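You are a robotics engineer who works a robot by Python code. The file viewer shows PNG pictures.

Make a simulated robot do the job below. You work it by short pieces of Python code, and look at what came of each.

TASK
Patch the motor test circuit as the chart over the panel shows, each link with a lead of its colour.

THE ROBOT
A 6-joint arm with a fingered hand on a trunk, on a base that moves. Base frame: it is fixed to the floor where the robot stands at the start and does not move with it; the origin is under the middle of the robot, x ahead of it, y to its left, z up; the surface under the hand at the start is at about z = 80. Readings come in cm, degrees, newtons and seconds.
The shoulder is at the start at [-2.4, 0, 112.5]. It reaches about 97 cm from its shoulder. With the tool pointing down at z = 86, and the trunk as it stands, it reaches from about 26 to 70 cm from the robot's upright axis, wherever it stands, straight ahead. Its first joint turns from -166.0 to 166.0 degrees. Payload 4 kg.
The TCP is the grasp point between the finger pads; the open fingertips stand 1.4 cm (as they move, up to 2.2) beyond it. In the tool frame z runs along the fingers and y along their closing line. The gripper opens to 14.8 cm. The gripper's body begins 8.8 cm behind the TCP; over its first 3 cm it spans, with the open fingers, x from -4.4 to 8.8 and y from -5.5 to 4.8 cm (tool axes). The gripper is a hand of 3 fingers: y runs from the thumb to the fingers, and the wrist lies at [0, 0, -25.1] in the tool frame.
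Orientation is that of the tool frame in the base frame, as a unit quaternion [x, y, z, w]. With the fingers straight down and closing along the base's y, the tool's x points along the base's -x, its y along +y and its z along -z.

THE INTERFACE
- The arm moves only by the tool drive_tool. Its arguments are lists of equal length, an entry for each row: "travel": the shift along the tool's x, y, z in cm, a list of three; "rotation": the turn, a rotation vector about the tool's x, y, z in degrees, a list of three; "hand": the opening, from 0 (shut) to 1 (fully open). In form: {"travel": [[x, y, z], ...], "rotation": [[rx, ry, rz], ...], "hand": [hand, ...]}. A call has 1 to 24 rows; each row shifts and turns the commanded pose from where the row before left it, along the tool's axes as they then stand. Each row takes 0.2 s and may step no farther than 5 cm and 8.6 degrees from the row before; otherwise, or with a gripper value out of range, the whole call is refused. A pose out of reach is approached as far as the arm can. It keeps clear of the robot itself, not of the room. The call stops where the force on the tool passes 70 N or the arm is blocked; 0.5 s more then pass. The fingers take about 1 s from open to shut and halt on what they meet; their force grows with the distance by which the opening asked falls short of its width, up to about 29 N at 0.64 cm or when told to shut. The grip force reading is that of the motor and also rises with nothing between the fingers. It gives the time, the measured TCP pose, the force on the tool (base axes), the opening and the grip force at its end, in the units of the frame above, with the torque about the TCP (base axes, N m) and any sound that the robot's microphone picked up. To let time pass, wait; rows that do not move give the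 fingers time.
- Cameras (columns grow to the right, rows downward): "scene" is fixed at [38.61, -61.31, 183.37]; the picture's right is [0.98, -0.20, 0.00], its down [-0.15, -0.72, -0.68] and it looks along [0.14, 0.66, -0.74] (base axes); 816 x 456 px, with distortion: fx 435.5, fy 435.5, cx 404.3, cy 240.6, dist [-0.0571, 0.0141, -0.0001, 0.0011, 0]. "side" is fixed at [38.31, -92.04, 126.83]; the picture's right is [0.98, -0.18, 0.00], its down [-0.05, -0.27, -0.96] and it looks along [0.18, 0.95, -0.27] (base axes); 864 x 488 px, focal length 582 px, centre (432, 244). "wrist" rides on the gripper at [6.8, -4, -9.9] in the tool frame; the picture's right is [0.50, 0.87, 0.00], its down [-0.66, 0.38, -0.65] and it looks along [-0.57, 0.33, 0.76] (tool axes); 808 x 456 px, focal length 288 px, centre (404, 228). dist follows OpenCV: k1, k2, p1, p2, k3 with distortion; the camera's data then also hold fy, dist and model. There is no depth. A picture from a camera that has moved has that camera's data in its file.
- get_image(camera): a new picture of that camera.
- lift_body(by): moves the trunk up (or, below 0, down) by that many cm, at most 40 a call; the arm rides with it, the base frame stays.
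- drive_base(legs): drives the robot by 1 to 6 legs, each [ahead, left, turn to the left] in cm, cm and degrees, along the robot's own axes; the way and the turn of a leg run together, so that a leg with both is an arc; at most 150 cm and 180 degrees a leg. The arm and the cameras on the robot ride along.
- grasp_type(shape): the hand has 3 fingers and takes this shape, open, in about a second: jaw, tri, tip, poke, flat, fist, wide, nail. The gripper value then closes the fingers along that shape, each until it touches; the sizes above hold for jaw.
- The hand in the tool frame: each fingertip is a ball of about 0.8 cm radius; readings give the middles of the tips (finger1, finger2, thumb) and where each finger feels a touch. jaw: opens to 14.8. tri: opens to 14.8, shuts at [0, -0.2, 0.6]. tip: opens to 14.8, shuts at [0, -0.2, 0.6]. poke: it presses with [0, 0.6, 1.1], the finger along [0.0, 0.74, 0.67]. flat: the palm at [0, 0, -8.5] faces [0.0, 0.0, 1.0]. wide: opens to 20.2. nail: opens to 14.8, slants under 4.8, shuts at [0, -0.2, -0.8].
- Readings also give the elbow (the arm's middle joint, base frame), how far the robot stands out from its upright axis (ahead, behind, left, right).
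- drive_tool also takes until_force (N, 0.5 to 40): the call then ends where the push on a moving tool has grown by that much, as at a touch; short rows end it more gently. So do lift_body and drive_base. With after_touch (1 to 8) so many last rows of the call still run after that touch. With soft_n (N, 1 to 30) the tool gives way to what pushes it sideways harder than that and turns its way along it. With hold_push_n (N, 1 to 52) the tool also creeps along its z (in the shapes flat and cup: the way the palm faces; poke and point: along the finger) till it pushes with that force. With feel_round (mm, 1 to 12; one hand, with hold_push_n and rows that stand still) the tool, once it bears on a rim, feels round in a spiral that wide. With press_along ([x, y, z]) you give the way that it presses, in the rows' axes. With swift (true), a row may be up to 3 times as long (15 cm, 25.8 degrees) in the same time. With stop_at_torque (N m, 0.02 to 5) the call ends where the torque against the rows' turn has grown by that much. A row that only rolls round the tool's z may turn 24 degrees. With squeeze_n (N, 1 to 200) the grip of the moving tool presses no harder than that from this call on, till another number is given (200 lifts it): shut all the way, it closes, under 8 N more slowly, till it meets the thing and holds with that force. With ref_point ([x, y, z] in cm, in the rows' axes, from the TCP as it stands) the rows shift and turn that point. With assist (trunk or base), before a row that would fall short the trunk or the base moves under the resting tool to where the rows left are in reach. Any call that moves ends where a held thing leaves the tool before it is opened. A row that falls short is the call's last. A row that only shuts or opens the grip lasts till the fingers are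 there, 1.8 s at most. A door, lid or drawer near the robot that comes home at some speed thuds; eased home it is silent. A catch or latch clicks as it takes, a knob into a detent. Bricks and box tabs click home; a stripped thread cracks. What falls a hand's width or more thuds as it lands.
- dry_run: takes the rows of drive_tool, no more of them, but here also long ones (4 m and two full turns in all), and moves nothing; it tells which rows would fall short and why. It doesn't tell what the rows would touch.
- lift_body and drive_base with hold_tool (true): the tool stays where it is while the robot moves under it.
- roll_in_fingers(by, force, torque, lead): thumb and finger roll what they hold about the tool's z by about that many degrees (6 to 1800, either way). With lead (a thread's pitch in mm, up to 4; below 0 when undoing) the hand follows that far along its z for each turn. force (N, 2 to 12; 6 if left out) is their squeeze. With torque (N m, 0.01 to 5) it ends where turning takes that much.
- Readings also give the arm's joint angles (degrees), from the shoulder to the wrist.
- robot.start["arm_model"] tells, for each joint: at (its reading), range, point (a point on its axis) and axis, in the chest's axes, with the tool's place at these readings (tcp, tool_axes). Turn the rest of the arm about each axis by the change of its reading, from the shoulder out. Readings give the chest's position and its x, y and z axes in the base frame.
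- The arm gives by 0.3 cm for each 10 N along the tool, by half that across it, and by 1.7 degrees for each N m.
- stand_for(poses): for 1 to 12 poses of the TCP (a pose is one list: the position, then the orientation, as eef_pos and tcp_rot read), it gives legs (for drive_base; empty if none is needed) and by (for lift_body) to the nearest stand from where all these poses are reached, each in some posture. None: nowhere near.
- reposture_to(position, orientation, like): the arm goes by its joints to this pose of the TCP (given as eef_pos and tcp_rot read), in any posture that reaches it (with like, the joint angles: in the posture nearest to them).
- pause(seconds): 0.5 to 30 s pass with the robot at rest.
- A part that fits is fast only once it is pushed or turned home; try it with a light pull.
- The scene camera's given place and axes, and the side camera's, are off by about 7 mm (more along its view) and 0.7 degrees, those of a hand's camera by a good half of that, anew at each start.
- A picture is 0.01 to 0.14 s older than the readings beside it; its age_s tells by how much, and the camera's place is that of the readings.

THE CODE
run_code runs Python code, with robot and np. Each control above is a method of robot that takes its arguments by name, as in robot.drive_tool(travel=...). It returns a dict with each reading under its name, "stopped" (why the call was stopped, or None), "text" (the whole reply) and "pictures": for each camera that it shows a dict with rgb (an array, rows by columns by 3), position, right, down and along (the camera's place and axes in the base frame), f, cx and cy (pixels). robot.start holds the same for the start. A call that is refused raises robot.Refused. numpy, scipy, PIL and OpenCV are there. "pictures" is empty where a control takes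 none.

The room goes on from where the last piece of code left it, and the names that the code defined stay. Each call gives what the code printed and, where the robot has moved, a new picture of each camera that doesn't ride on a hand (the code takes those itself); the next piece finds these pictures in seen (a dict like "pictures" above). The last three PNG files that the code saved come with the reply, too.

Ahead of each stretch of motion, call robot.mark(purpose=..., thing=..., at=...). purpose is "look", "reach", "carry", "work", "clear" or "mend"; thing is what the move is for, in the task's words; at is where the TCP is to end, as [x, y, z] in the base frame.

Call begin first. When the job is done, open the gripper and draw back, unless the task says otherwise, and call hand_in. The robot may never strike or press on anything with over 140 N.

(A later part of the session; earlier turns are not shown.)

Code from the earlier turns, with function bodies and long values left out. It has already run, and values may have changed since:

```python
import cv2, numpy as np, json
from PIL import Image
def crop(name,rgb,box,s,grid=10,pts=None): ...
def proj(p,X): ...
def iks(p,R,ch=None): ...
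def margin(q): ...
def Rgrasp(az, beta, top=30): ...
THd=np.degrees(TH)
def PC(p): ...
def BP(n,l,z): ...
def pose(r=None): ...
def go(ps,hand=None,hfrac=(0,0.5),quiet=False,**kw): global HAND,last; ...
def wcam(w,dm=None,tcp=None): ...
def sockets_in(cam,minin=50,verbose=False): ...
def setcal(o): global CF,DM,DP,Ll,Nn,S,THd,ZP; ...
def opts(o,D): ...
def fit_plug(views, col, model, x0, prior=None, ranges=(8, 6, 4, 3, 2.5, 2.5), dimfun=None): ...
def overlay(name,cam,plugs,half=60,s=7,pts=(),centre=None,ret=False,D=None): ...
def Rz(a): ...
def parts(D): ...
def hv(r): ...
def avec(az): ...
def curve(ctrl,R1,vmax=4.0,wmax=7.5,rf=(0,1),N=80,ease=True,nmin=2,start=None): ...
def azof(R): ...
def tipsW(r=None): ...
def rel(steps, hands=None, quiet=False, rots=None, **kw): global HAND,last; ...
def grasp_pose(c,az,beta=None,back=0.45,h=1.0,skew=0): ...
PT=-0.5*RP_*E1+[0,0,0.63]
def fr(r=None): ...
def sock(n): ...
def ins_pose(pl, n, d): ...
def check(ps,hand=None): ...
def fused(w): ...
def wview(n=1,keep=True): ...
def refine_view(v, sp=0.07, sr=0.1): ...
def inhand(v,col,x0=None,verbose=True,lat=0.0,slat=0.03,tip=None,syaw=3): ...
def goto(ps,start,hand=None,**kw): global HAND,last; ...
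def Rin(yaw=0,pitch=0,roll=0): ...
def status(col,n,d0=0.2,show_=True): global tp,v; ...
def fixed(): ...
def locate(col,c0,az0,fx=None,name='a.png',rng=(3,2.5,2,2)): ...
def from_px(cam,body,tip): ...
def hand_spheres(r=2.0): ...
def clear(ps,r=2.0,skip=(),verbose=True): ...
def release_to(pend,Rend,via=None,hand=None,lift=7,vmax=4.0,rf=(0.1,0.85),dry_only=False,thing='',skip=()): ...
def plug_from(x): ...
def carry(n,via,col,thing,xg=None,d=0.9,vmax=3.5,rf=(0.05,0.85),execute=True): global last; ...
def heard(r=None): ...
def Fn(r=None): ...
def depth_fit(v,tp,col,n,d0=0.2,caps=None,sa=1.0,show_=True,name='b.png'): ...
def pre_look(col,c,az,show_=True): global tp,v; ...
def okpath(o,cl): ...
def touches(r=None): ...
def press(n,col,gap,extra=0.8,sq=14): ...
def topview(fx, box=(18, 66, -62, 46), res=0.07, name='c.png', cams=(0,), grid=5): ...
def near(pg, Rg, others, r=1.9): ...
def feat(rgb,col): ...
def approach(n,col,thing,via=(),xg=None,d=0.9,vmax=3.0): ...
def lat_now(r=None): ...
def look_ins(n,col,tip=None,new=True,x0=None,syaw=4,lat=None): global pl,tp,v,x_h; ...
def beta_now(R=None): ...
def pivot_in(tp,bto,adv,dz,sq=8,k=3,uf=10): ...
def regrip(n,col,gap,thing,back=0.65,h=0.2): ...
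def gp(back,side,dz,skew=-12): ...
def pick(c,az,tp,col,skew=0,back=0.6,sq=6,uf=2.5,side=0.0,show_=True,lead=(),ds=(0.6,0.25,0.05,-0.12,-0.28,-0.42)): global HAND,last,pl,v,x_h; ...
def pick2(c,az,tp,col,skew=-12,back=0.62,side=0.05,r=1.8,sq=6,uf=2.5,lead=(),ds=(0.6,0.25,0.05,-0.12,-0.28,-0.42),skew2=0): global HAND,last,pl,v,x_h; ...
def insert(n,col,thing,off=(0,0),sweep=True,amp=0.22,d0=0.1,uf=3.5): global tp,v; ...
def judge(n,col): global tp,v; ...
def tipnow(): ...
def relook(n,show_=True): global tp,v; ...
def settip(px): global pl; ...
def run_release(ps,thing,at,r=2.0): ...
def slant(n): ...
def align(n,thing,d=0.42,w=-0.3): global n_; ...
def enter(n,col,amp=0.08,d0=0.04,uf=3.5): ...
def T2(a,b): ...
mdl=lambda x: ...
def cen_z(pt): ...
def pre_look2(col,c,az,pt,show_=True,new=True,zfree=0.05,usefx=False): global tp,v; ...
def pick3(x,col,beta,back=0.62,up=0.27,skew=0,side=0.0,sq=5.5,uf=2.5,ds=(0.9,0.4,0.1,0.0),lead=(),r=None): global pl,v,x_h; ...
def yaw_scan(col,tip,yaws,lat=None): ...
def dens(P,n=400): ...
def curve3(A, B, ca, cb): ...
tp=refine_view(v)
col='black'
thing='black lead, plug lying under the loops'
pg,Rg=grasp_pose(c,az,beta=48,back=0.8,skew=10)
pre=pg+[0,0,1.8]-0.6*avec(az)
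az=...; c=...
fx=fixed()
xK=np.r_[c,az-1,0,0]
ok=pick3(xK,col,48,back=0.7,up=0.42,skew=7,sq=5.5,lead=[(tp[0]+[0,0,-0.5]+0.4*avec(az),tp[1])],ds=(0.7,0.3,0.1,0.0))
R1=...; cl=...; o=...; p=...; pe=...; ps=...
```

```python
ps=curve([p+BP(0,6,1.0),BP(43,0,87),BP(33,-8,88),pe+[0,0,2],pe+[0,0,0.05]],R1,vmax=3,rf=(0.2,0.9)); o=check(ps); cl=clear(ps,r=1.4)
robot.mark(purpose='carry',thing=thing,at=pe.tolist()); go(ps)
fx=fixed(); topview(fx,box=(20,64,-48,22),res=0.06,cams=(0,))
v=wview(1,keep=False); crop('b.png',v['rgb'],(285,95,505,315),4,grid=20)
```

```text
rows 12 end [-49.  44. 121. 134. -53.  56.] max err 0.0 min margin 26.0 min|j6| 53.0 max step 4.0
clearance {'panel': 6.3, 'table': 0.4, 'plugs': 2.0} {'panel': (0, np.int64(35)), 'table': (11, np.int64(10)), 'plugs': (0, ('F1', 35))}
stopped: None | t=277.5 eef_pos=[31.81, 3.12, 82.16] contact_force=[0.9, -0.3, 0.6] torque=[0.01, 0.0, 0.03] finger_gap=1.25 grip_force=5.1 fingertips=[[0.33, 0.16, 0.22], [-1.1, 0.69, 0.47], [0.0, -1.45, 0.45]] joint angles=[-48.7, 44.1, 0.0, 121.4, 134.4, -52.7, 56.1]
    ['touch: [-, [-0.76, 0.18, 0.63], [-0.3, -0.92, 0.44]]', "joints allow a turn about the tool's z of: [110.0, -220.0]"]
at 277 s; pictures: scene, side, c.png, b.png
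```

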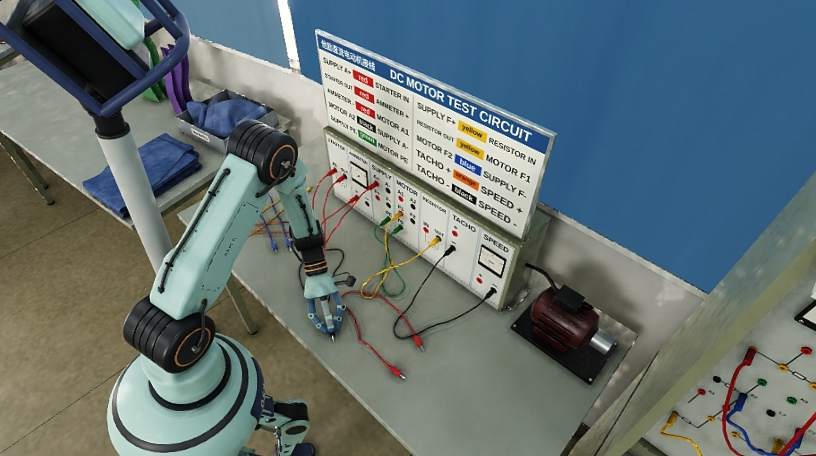

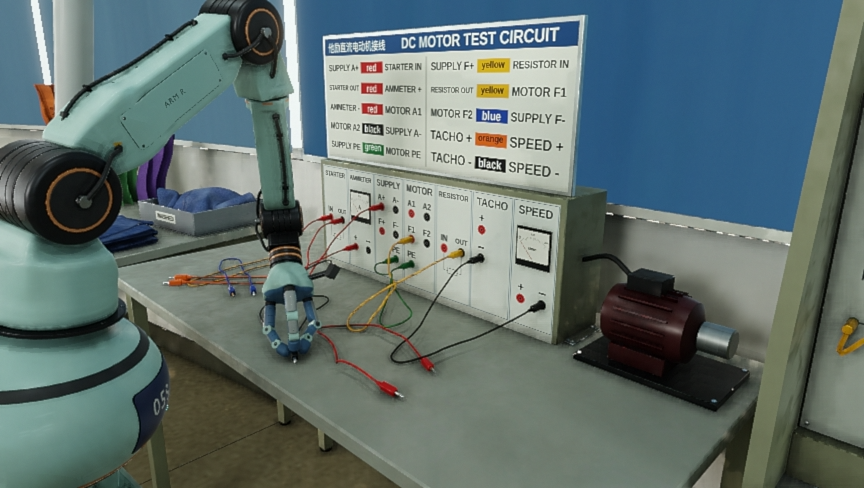

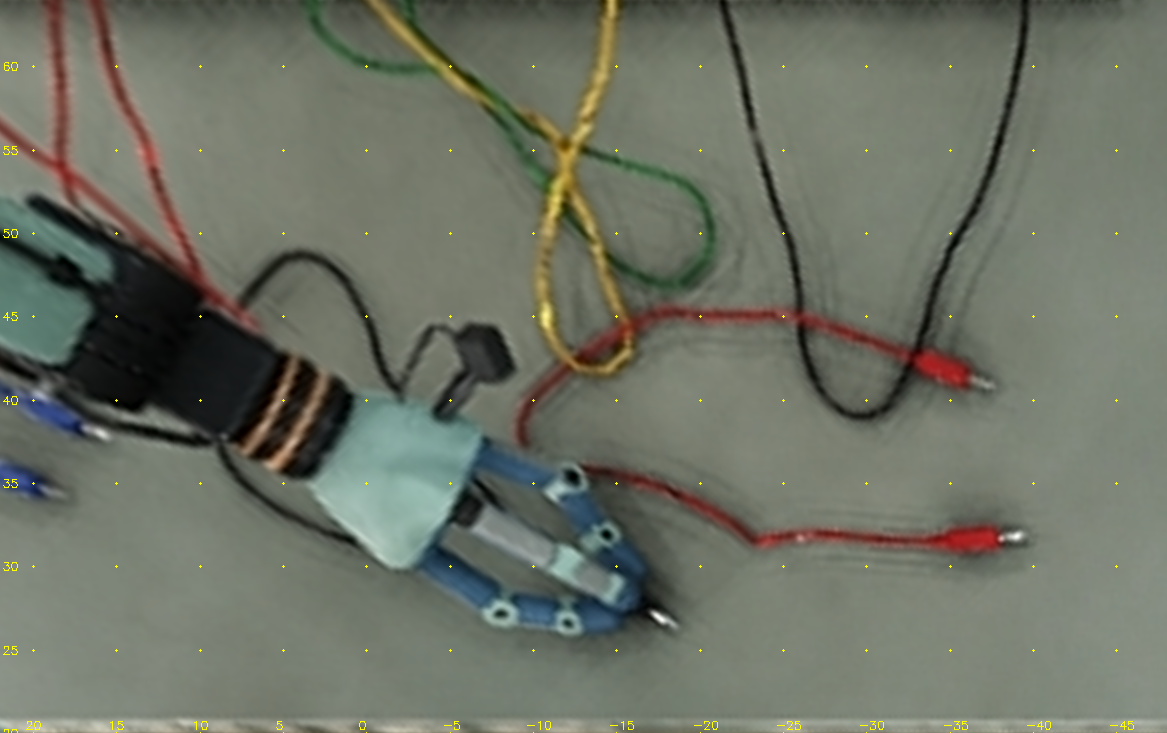

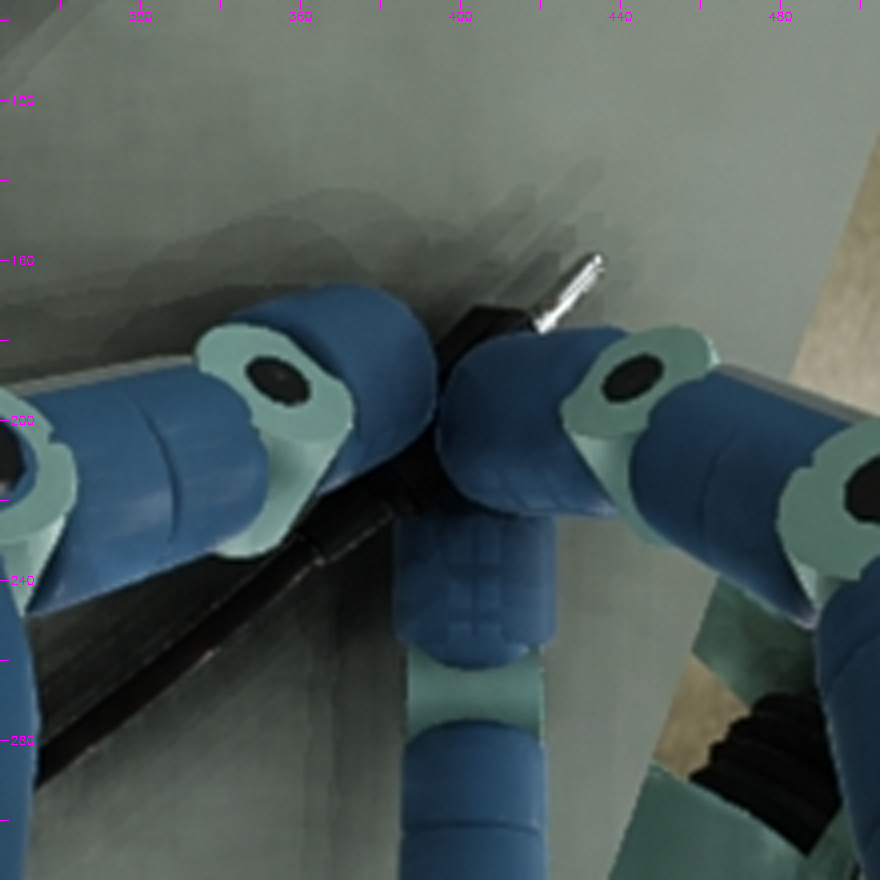

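```python
crop('a.png',fx[1]['rgb'],(370,310,460,385),11); crop('b.png',fx[0]['rgb'],(375,295,445,360),13)
col='red'; x0=np.r_[BP(41.8,-34.3,80.8),THd-110,5,0]
x,info=fit_plug([(q,None) for q in fx],col,mdl,x0,prior=lambda x:(x-x0)/np.array([2,2,0.3,10,6,10]),ranges=(3,2.5,2,2)); print(PC(x[:3]),x[3]-THd,x[4:],info); xR=x
Image.fromarray(np.hstack([overlay('',q,[mdl(x)],half=24,s=10,ret=True) for q in fx])).save('c.png')
```

```text
[ 41.7  -34.79  80.67] -109.91846828658012 [-0.02 -0.59] {'n': 38, 'of': 38, 'inl': 38, 'mad': 0.19}
at 277 s; pictures: a.png, b.png, c.png
```

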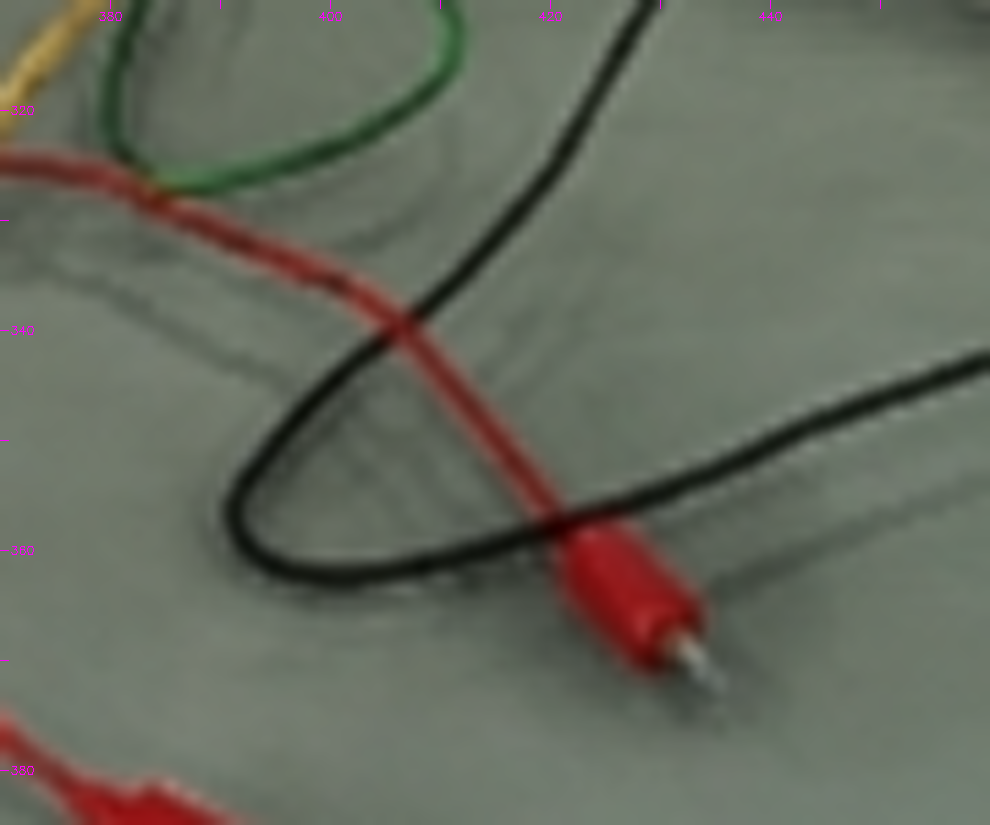

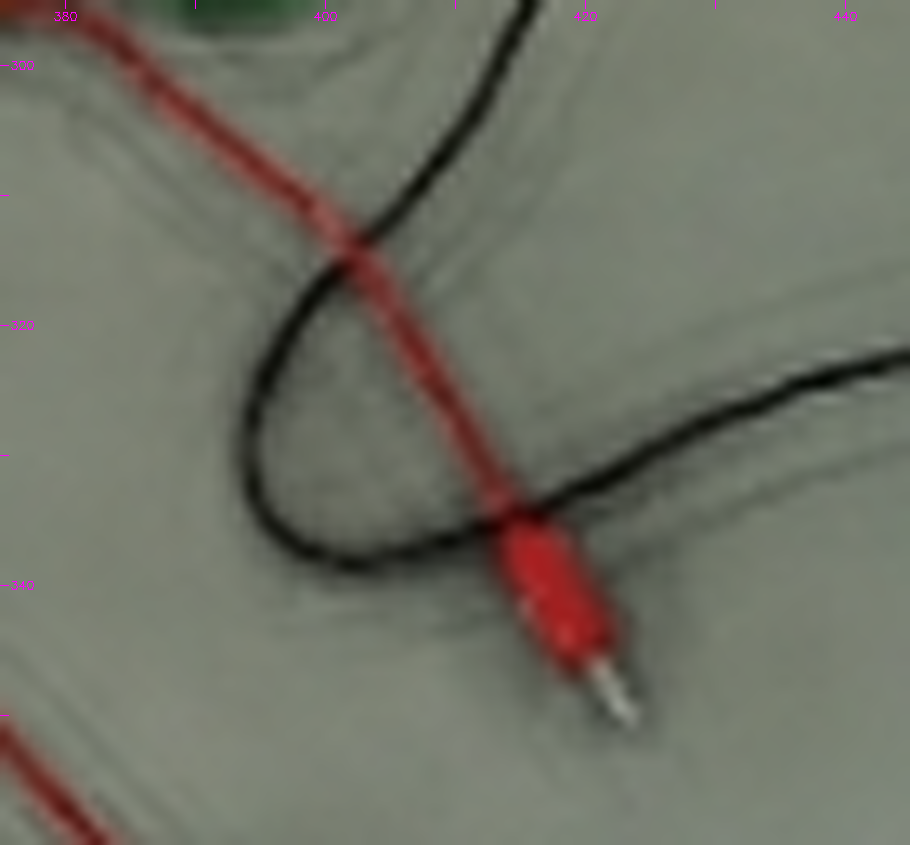

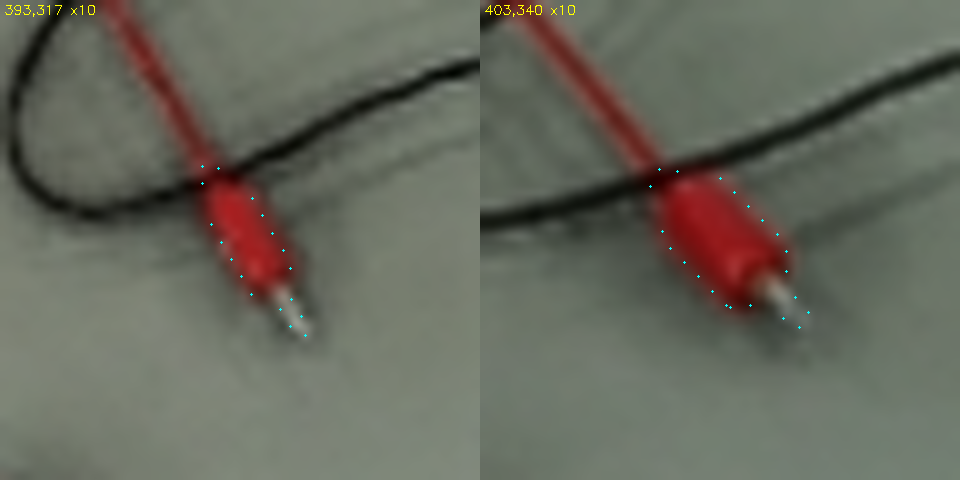

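```python
A=np.array([(70,10),(140,80),(220,150),(300,200),(350,250),(420,360),(500,500)])/13+[375,295]
B=np.array([(-100,165),(0,162),(100,178),(160,200),(250,248),(340,285),(400,330),(470,410),(540,500),(570,540)])/11+[370,310]
for r_ in curve3(A,B,fx[0],fx[1]): print(r_)
for nm,a,b in [('green apex',(393,296),(387,327)),('yellow apex',(369,299),(356,331)),('black T cross',(402,314.5),(406,340)),('black apex',(390,331),(392,358))]:
    X=T2(a,b); print(nm,PC(X).round(1))
```

```text
[[44.7, -17.6, 81.4]]
[[44.2, -20.4, 82.0]]
[[44.1, -22.9, 82.0]]
[[44.5, -24.9, 81.8]]
[[44.4, -26.4, 81.6]]
[[43.6, -29.2, 81.3]]
[[42.6, -32.3, 80.6]]
green apex [ 46.7 -19.8  81.2]
yellow apex [ 42.  -15.5  80.4]
black T cross [ 44.5 -26.4  81.4]
black apex [ 39.6 -27.3  79.9]
at 277 s; pictures: none, as the robot has not moved
```

```python
thing='red lead, cord near the plug under the black loop'
Pc=BP(44.15,-22.6,82.0); Rg=Rgrasp(THd-90,66,top=0); pg=Pc-Rg@np.array([0,-0.3,0.35]); pre=pg-3.0*Rg[:,2]
p,R=pose(); ps=[(p+[0,0,0.1],R),(p+[0,0,0.9]-0.2*R[:,2],R)]
ps+=curve([p+[0,0,7],BP(40,-22,91),pre],Rg,vmax=3.5,rf=(0.1,0.85),start=ps[-1]); o=check(ps); cl=clear(ps[2:])
for i,(a,b) in enumerate(ps): print(i,PC(a).round(1),o[i,:6].round())
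if okpath(o,cl):
    robot.mark(purpose='mend',thing=thing,at=pg.tolist()); go(ps,[hv(1.65),hv(1.8)]+[hv(2.0)]*(len(ps)-2))
    v=wview(2); v['sock']=sockets_in(wcam(v)); tp=refine_view(v); cam=wcam(v,tcp=tp)
    arc=np.array([BP(*q) for q in [(44.7,-17.6,81.4),(44.2,-20.4,82),(44.1,-22.9,82),(44.5,-24.9,81.8),(44.4,-26.4,81.6),(43.6,-29.2,81.3),(42.6,-32.3,80.6)]])
    crop('b.png',v['rgb'],(200,20,620,400),2.5,grid=20,pts=proj(cam,arc))
    fx=fixed(); crop('a.png',fx[1]['rgb'],(340,290,460,385),8,pts=proj(fx[1],arc)); topview(fx,box=(20,64,-48,22),res=0.06,cams=(0,))
```

```text
rows 9 end [-35.  37. 111. 129. -38.  45.] max err 0.02 min margin 23.0 min|j6| 38.0 max step 6.0
clearance {'panel': 14.0, 'table': 3.0, 'plugs': 10.6} {'panel': (6, np.int64(33)), 'table': (6, np.int64(10)), 'plugs': (6, ('R_OUT', 26))}
0 [ 28.  -15.5  82.3] [-49.  44. 121. 134. -53.  56.]
1 [ 28.  -15.3  83.2] [-49.  43. 122. 135. -54.  55.]
2 [ 28.4 -15.6  85. ] [-49.  40. 122. 136. -55.  53.]
3 [ 30.7 -16.8  87.3] [-46.  34. 124. 134. -52.  51.]
4 [ 33.6 -18.2  88.4] [-43.  31. 123. 133. -49.  49.]
5 [ 36.8 -19.6  88.7] [-40.  30. 120. 131. -45.  46.]
6 [ 40.  -20.7  88. ] [-37.  31. 118. 130. -41.  45.]
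7 [ 42.9 -21.3  86.3] [-35.  34. 114. 129. -38.  45.]
8 [ 43.9 -21.2  85.1] [-35.  37. 111. 129. -38.  45.]
stopped: None | t=280.2 eef_pos=[48.38, 7.42, 84.96] contact_force=[0.2, 0.6, -0.3] torque=[-0.03, 0.0, 0.02] finger_gap=2.41 grip_force=0.1 fingertips=[[1.66, 0.93, 0.48], [-1.71, 1.04, 0.59], [0.04, -2.02, 0.59]] joint angles=[-35.0, 37.0, 0.0, 110.8, 129.7, -38.1, 43.7]
    ["joints allow a turn about the tool's z of: [130.0, -210.0]"]
at 280 s; pictures: scene, side, b.png, a.png, c.png
```

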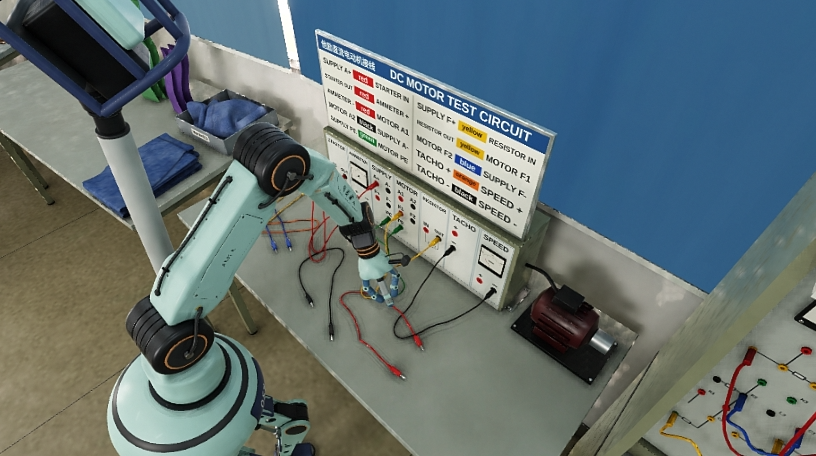

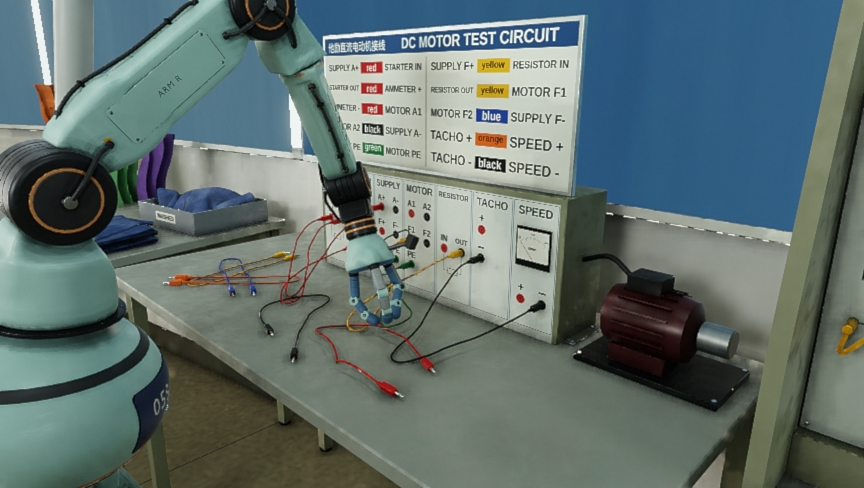

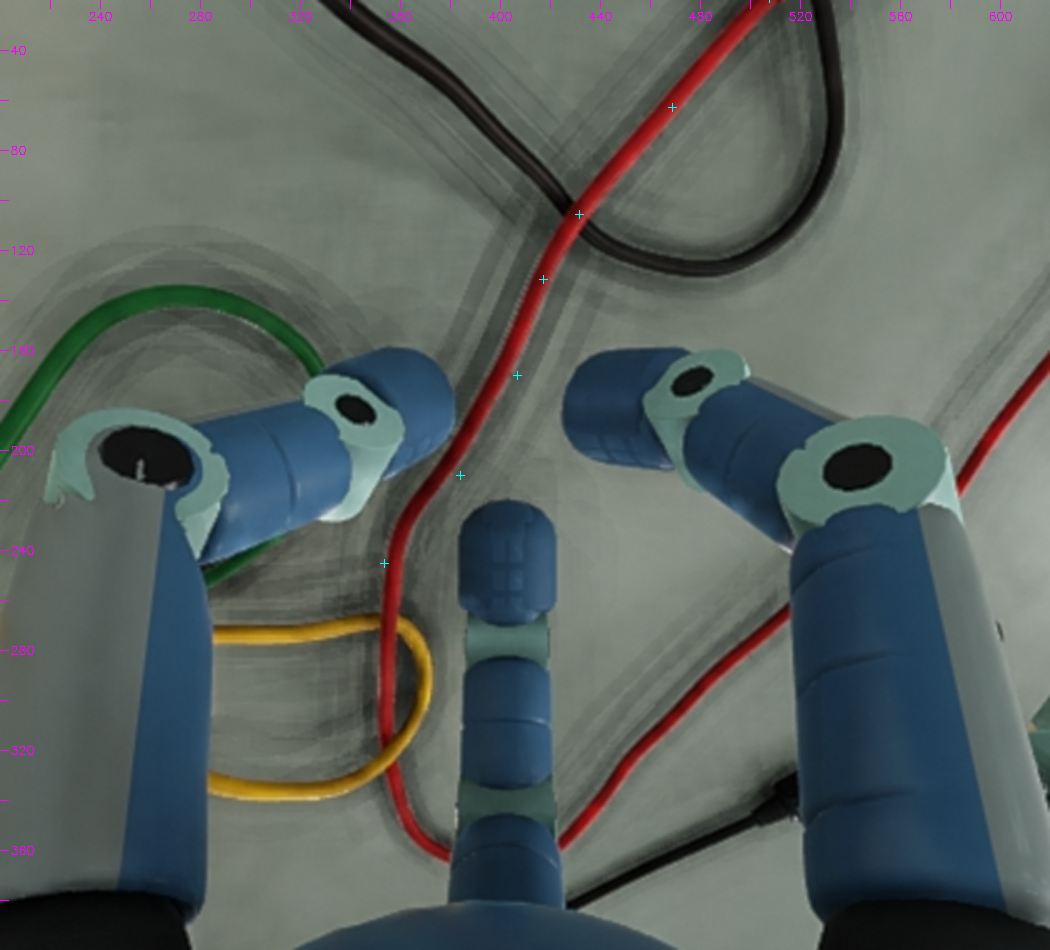

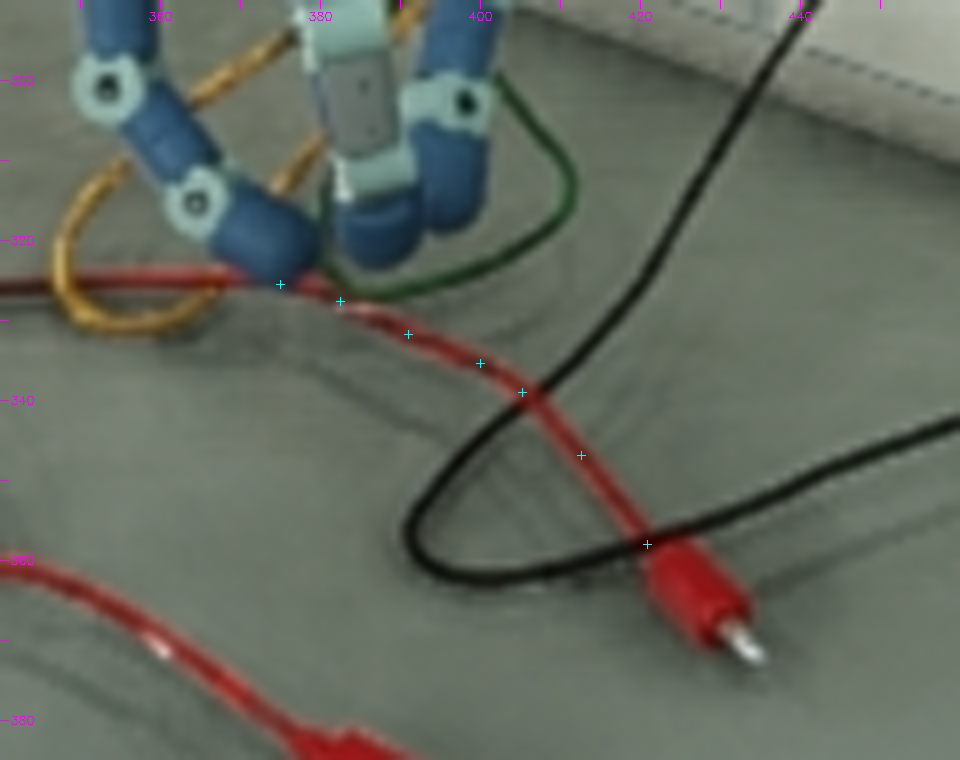

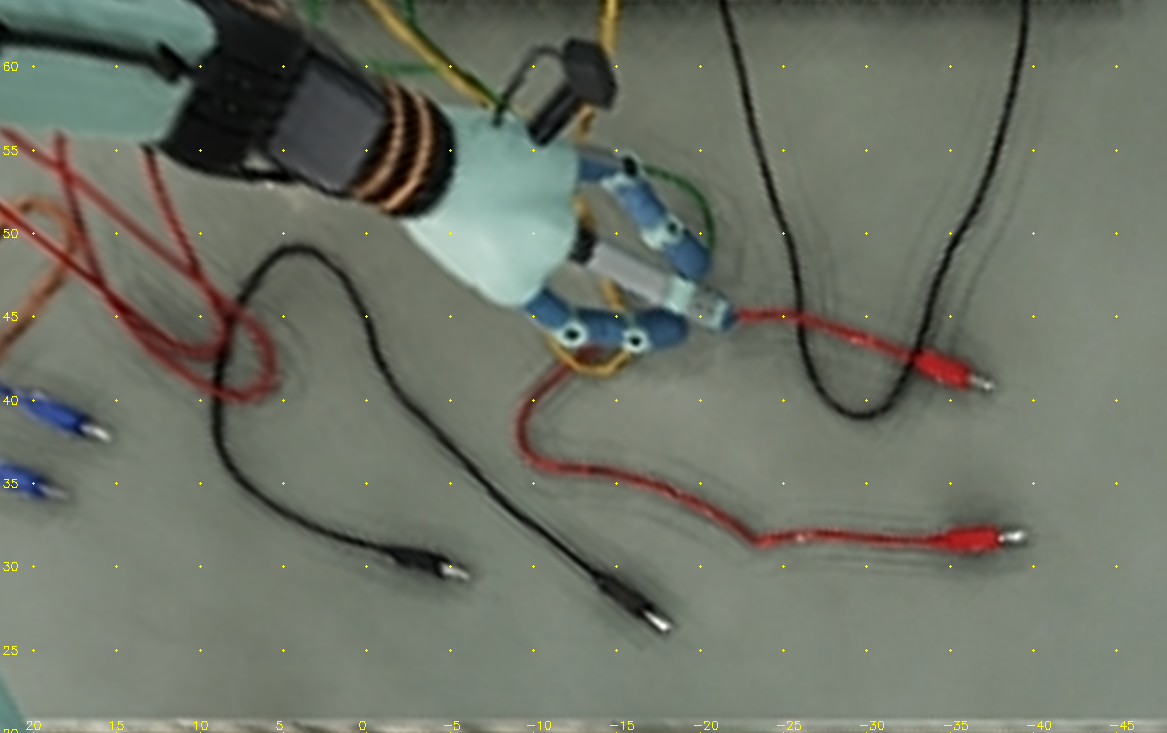

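```python
A=np.array([(440,478),(470,430),(500,375),(520,330),(540,280)])/2.5+[200,20]
B=np.array([(200,275),(280,283),(345,303),(410,332),(480,360),(530,392),(580,455)])/8+[340,290]
r3=curve3(A,B,cam,fx[1]); Q=np.array([(tp[1].T@(BP(*r_[0])-tp[0])) for r_ in r3]); print(r3,Q)
y0,z0=np.interp(0,Q[:,0],Q[:,1]),np.interp(0,Q[:,0],Q[:,2]); print(y0,z0)
if -1.2<y0<0.4 and 2.6<z0<4.2:
    R=tp[1]; d=np.array([0,y0+0.3,z0-0.3])
    rel([R@(d*[1,0.8,0.5]),R@(d*[1,0.2,0.5]),[0,0,0],[0,0,0],[0,0,0]],[hv(2.0),hv(1.85),0,0,0],squeeze_n=9,until_force=3); print(fr())
    v=wview(1,keep=False); crop('b.png',v['rgb'],(250,20,570,340),2.5,grid=20)
```

```text
[[[44.5, -20.1, 81.8]], [[44.4, -21.4, 81.8]], [[44.4, -22.7, 81.9]], [[44.4, -23.7, 81.9]], [[44.5, -24.8, 81.8]]] [[-2.39 -0.41  2.46]
 [-1.21 -0.31  2.99]
 [ 0.02 -0.3   3.43]
 [ 0.94 -0.3   3.83]
 [ 1.9  -0.4   4.37]]
-0.30477001073537696 3.4207803303180713
stopped: None | t=283.2 eef_pos=[49.0, 6.32, 82.04] contact_force=[0.5, 0.3, 0.7] torque=[0.01, 0.02, 0.01] finger_gap=0.0 grip_force=9.2 fingertips=[[0.8, 0.65, 0.69], [-0.6, 0.47, 0.66], [0.03, -0.51, 0.74]] joint angles=[-33.2, 40.6, 0.0, 110.2, 125.6, -35.4, 46.8]
    ['mean force: [0.0, -0.26, 0.21]', "joints allow a turn about the tool's z of: [120.0, -220.0]"]
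(array([1.03, 0.76, 0.51]), array([0.69, 0.66, 0.74]))
at 283 s; pictures: scene, side, b.png
```

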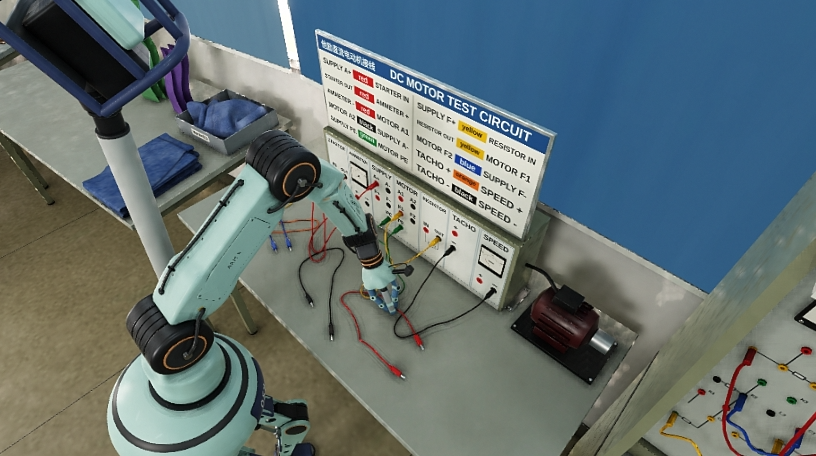

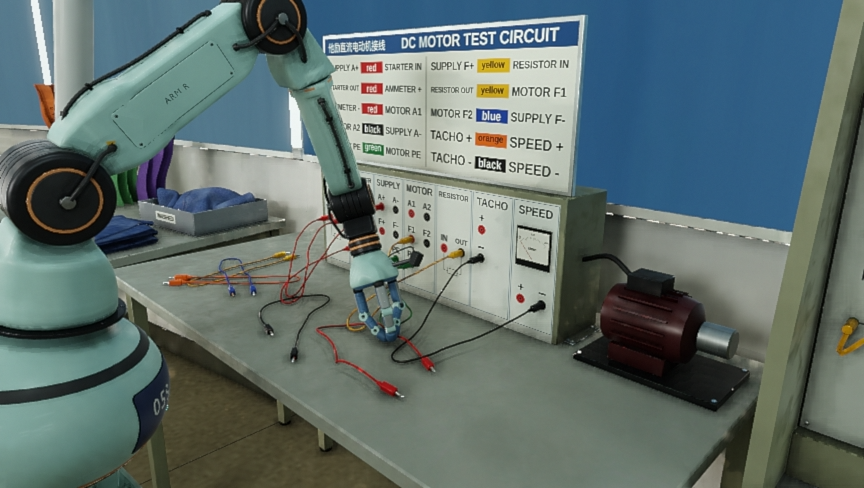

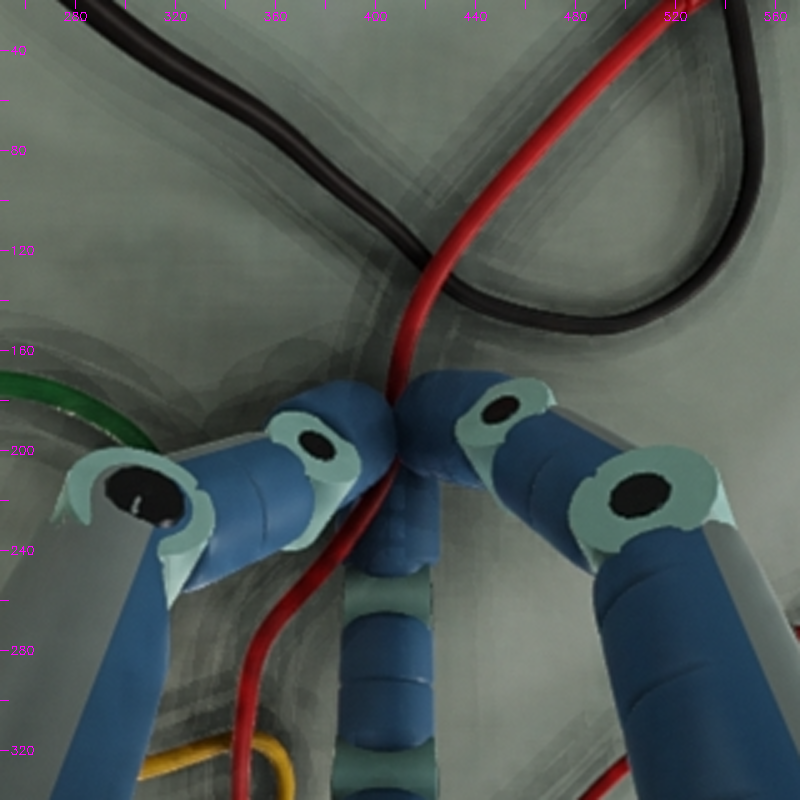

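```python
p,R=pose(); R1=Rgrasp(THd-85,55,top=0); ps=curve([p+BP(-1,3,4),BP(41.5,-20,100)],R1,vmax=2.5); o=check(ps); cl=clear(ps,r=1.0)
if okpath(o,cl):
    robot.mark(purpose='mend',thing=thing,at=ps[-1][0].tolist()); go(ps,until_force=2.5)
fx=fixed(); crop('a.png',fx[1]['rgb'],(290,215,470,410),5); crop('c.png',fx[0]['rgb'],(320,240,460,390),6)
```

```text
rows 9 end [-44.  19. 117. 128. -55.  41.] max err 0.02 min margin 30.0 min|j6| 37.0 max step 3.0
clearance {'panel': 14.2, 'table': 1.3, 'plugs': 10.2} {'panel': (0, np.int64(33)), 'table': (0, np.int64(10)), 'plugs': (0, ('R_OUT', 35))}
stopped: None | t=291.1 eef_pos=[45.61, 7.23, 100.02] contact_force=[0.4, -0.3, -0.5] torque=[0.0, -0.01, 0.01] finger_gap=0.0 grip_force=8.8 fingertips=[[0.8, 0.65, 0.69], [-0.6, 0.47, 0.66], [0.03, -0.51, 0.74]] joint angles=[-43.5, 18.7, 0.0, 117.0, 128.3, -54.9, 40.9]
    ["joints allow a turn about the tool's z of: [130.0, -210.0]"]
at 291 s; pictures: scene, side, a.png, c.png
```

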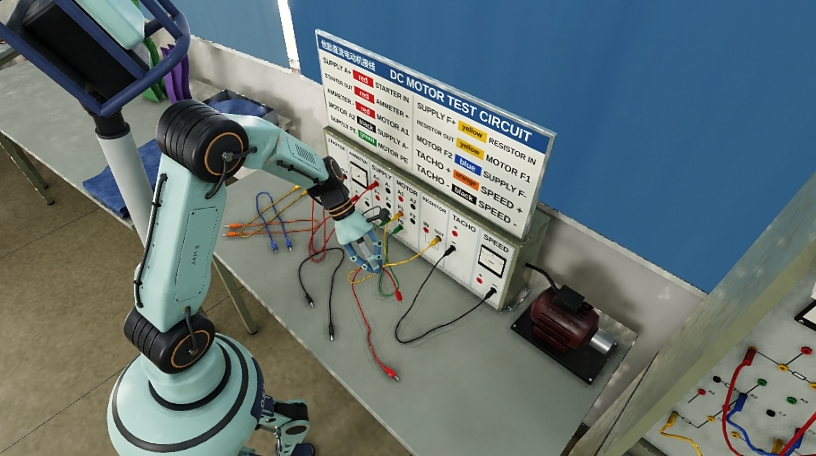

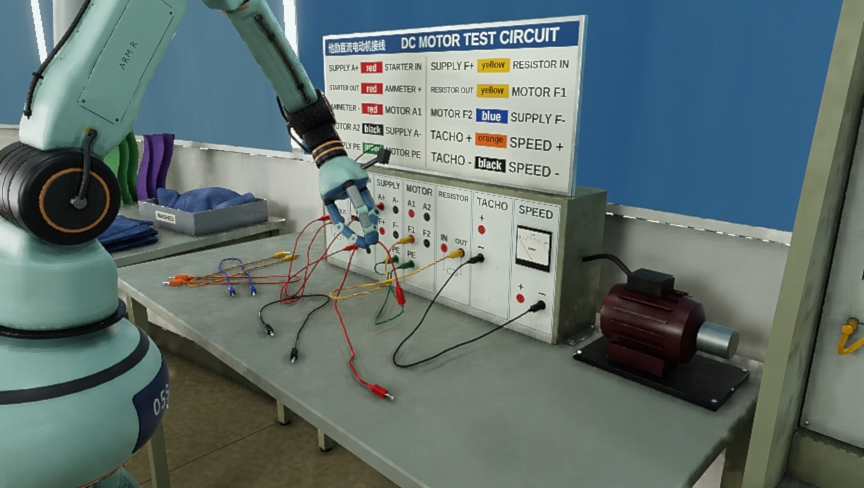

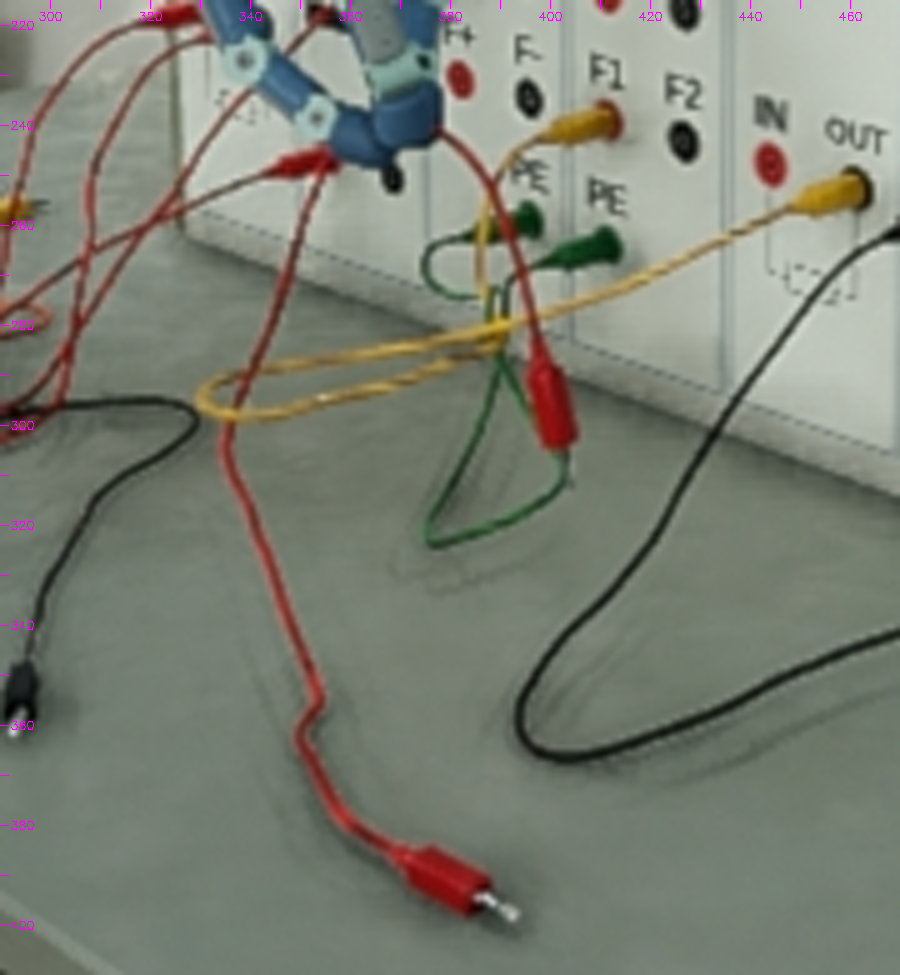

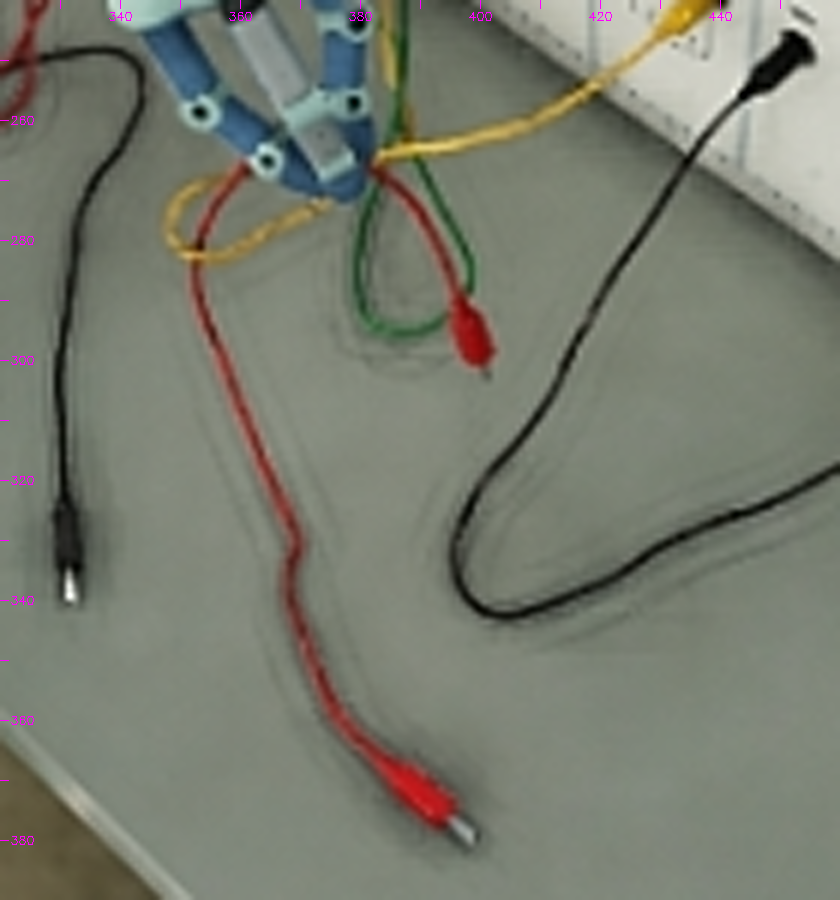

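```python
p,R=pose(); R1=Rgrasp(THd-90,52,top=0)
ps=curve([BP(38,-29,101),BP(36,-37,98),BP(36,-37,93.5),BP(36,-34,86),BP(36,-29.5,83.6)],R1,vmax=3,rf=(0,0.6))
o=check(ps); cl=clear(ps,r=1.0)
for i,(a,b) in enumerate(ps): print(i,PC(a).round(1))
if o[:,6].max()<0.1 and o[:,7].min()>2:
    robot.mark(purpose='mend',thing=thing,at=ps[-1][0].tolist()); go(ps)
fx=fixed(); topview(fx,box=(20,64,-52,12),res=0.055,cams=(0,)); crop('a.png',fx[1]['rgb'],(275,245,485,420),5)
```

```text
rows 12 end [-30.  38. 125.  97. -42.  74.] max err 0.02 min margin 21.0 min|j6| 41.0 max step 6.0
clearance {'panel': 17.1, 'table': 1.7, 'plugs': 17.2} {'panel': (0, np.int64(35)), 'table': (11, np.int64(10)), 'plugs': (0, ('R_OUT', 26))}
0 [ 41.1 -21.3 100.1]
1 [ 40.1 -23.9 100.2]
2 [ 39.2 -26.5  99.9]
3 [ 38.3 -29.1  99.3]
4 [ 37.5 -31.5  98.2]
5 [ 36.9 -33.6  96.5]
6 [ 36.4 -34.7  94. ]
7 [ 36.1 -34.7  91.3]
8 [ 36.  -33.9  88.7]
9 [ 36.  -32.5  86.3]
10 [ 36.  -30.5  84.3]
11 [ 36.  -29.5  83.6]
stopped: None | t=294.0 eef_pos=[46.27, -3.98, 83.57] contact_force=[-0.1, 1.0, -0.5] torque=[0.01, -0.01, 0.0] finger_gap=0.0 grip_force=9.4 fingertips=[[0.8, 0.65, 0.69], [-0.6, 0.47, 0.66], [0.03, -0.51, 0.74]] joint angles=[-30.2, 37.8, 0.0, 125.7, 96.7, -42.1, 75.0]
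    ["joints allow a turn about the tool's z of: [90.0, -240.0]"]
at 294 s; pictures: scene, side, c.png, a.png
```

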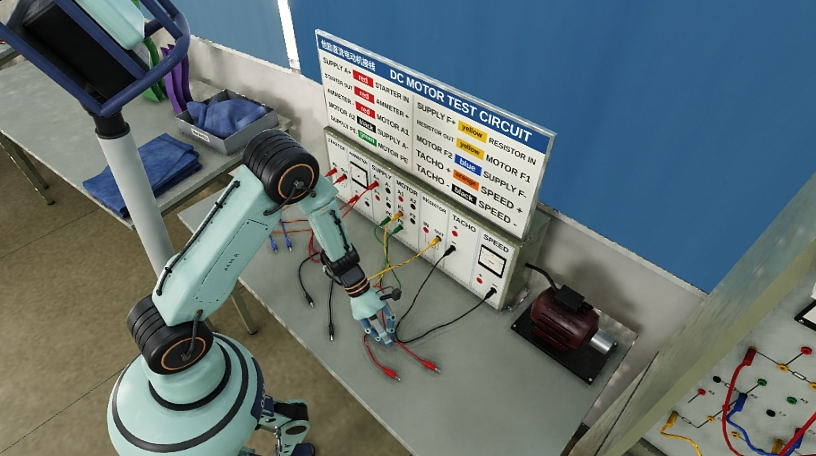

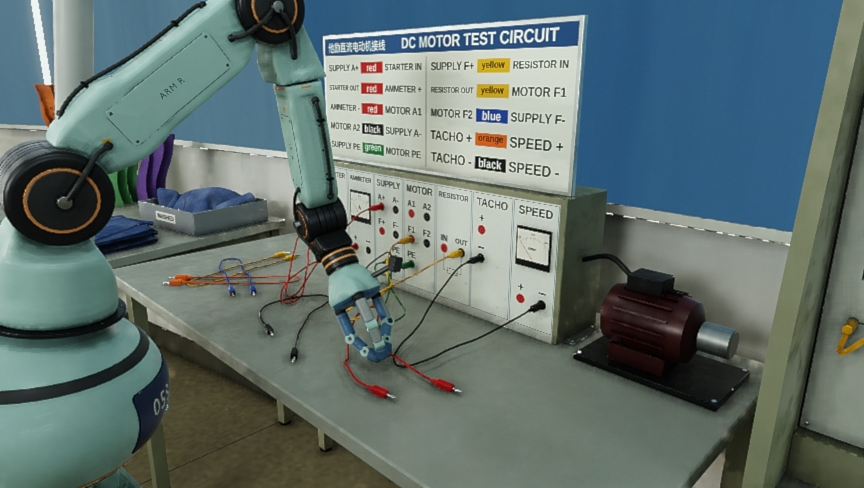

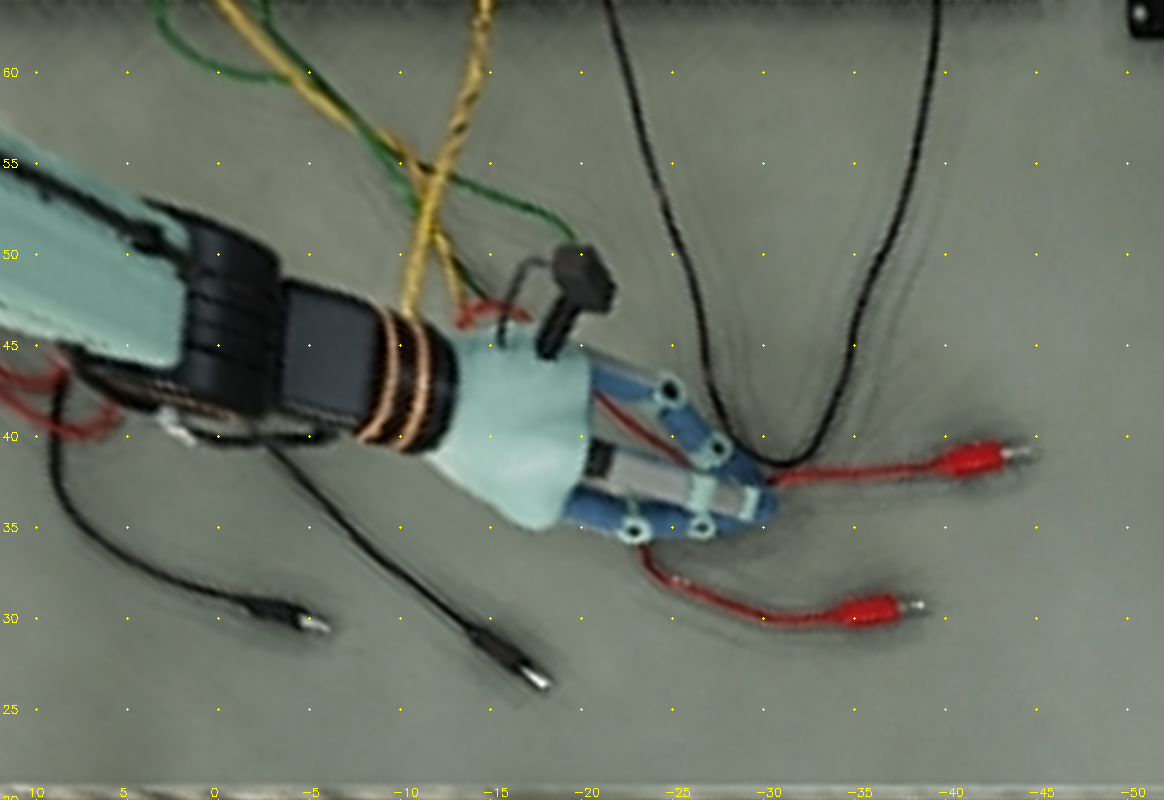

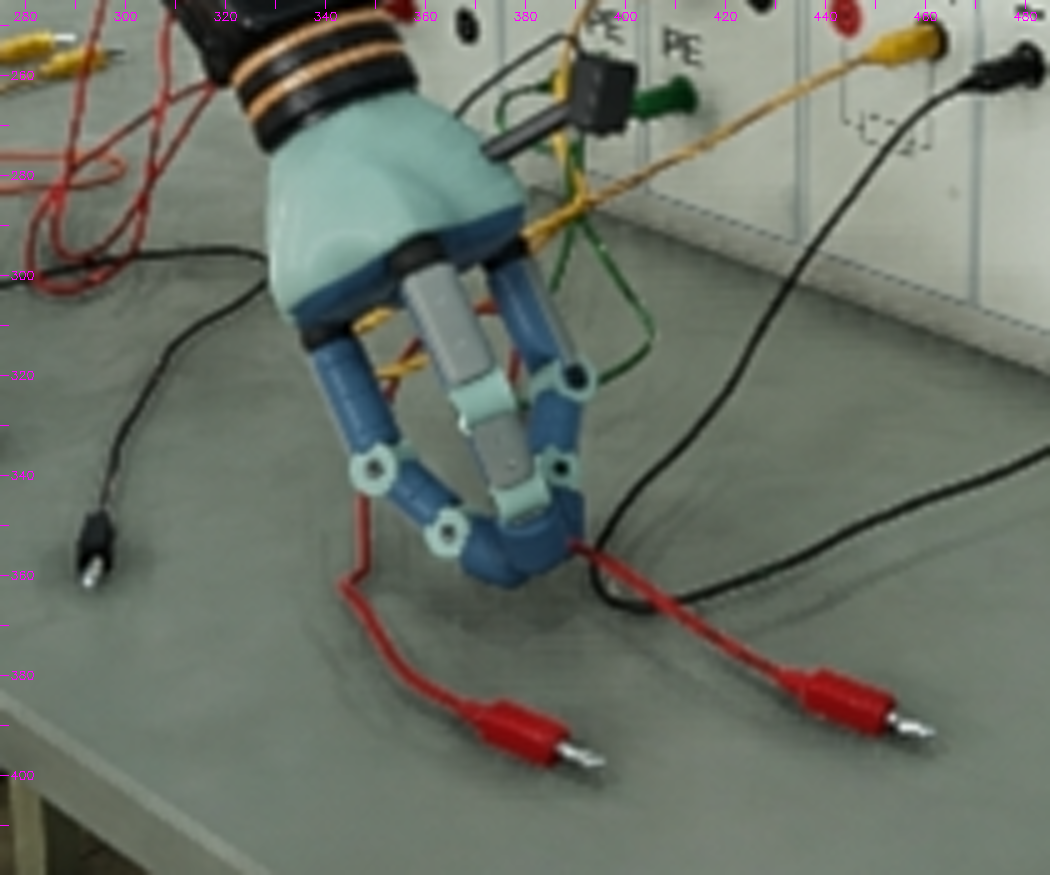

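```python
col='red'; thing='red lead, AMMETER - plug'
c,az=locate(col,BP(38.8,-41.7,ZP),THd-85,fx,name=None)
pg,Rg=grasp_pose(c,az,back=0.65); pre=pg+[0,0,1.7]-0.3*avec(az)
p,R=pose(); ps=[(p,R),(p+[0,0,0.7],R)]
ps+=curve([p+[0,0,4],pre+[0,0,4]-2*avec(az),pre],Rg,vmax=3,rf=(0.1,0.9),start=ps[-1]); o=check(ps); cl=clear(ps[2:])
if okpath(o,cl):
    run_release(ps,thing,pg,r=2.0)
    fx=fixed(); c,az=locate(col,c,az,fx[1:],name=None); c,az=pre_look(col,c,az)
```

```text
plug at [ 55.46 -12.37  80.6 ] panel [ 38.67 -41.64  80.6 ] az -47.3 rel -81.9 {'n': 55, 'of': 55, 'inl': 55, 'mad': 0.2}
rows 10 end [-22.  47. 121.  72. -58.  54.] max err 0.01 min margin 21.0 min|j6| 42.0 max step 5.0
clearance {'panel': 17.5, 'table': 1.7, 'plugs': 13.7} {'panel': (7, np.int64(35)), 'table': (7, np.int64(10)), 'plugs': (6, ('T-', 35))}
stopped: None | t=297.1 eef_pos=[54.68, -11.73, 83.55] contact_force=[-0.3, 0.0, -0.8] torque=[0.02, 0.0, 0.0] finger_gap=2.53 grip_force=0.1 fingertips=[[1.69, 1.1, 0.63], [-1.82, 1.04, 0.63], [0.0, -1.92, 0.59]] joint angles=[-21.5, 47.1, 0.0, 121.2, 72.3, -58.0, 53.5]
    ["joints allow a turn about the tool's z of: [110.0, -220.0]"]
plug at [ 55.22 -12.37  80.6 ] panel [ 38.47 -41.5   80.6 ] az -47.2 rel -81.8 {'n': 25, 'of': 33, 'inl': 24, 'mad': 0.24}
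wrist fit [ 55.04 -12.94 -43.22] {'n': 60, 'of': 65, 'inl': 58, 'mad': 0.27} moved by [-0.18 -0.57] 4.0
at 297 s; pictures: scene, side, b.png
```

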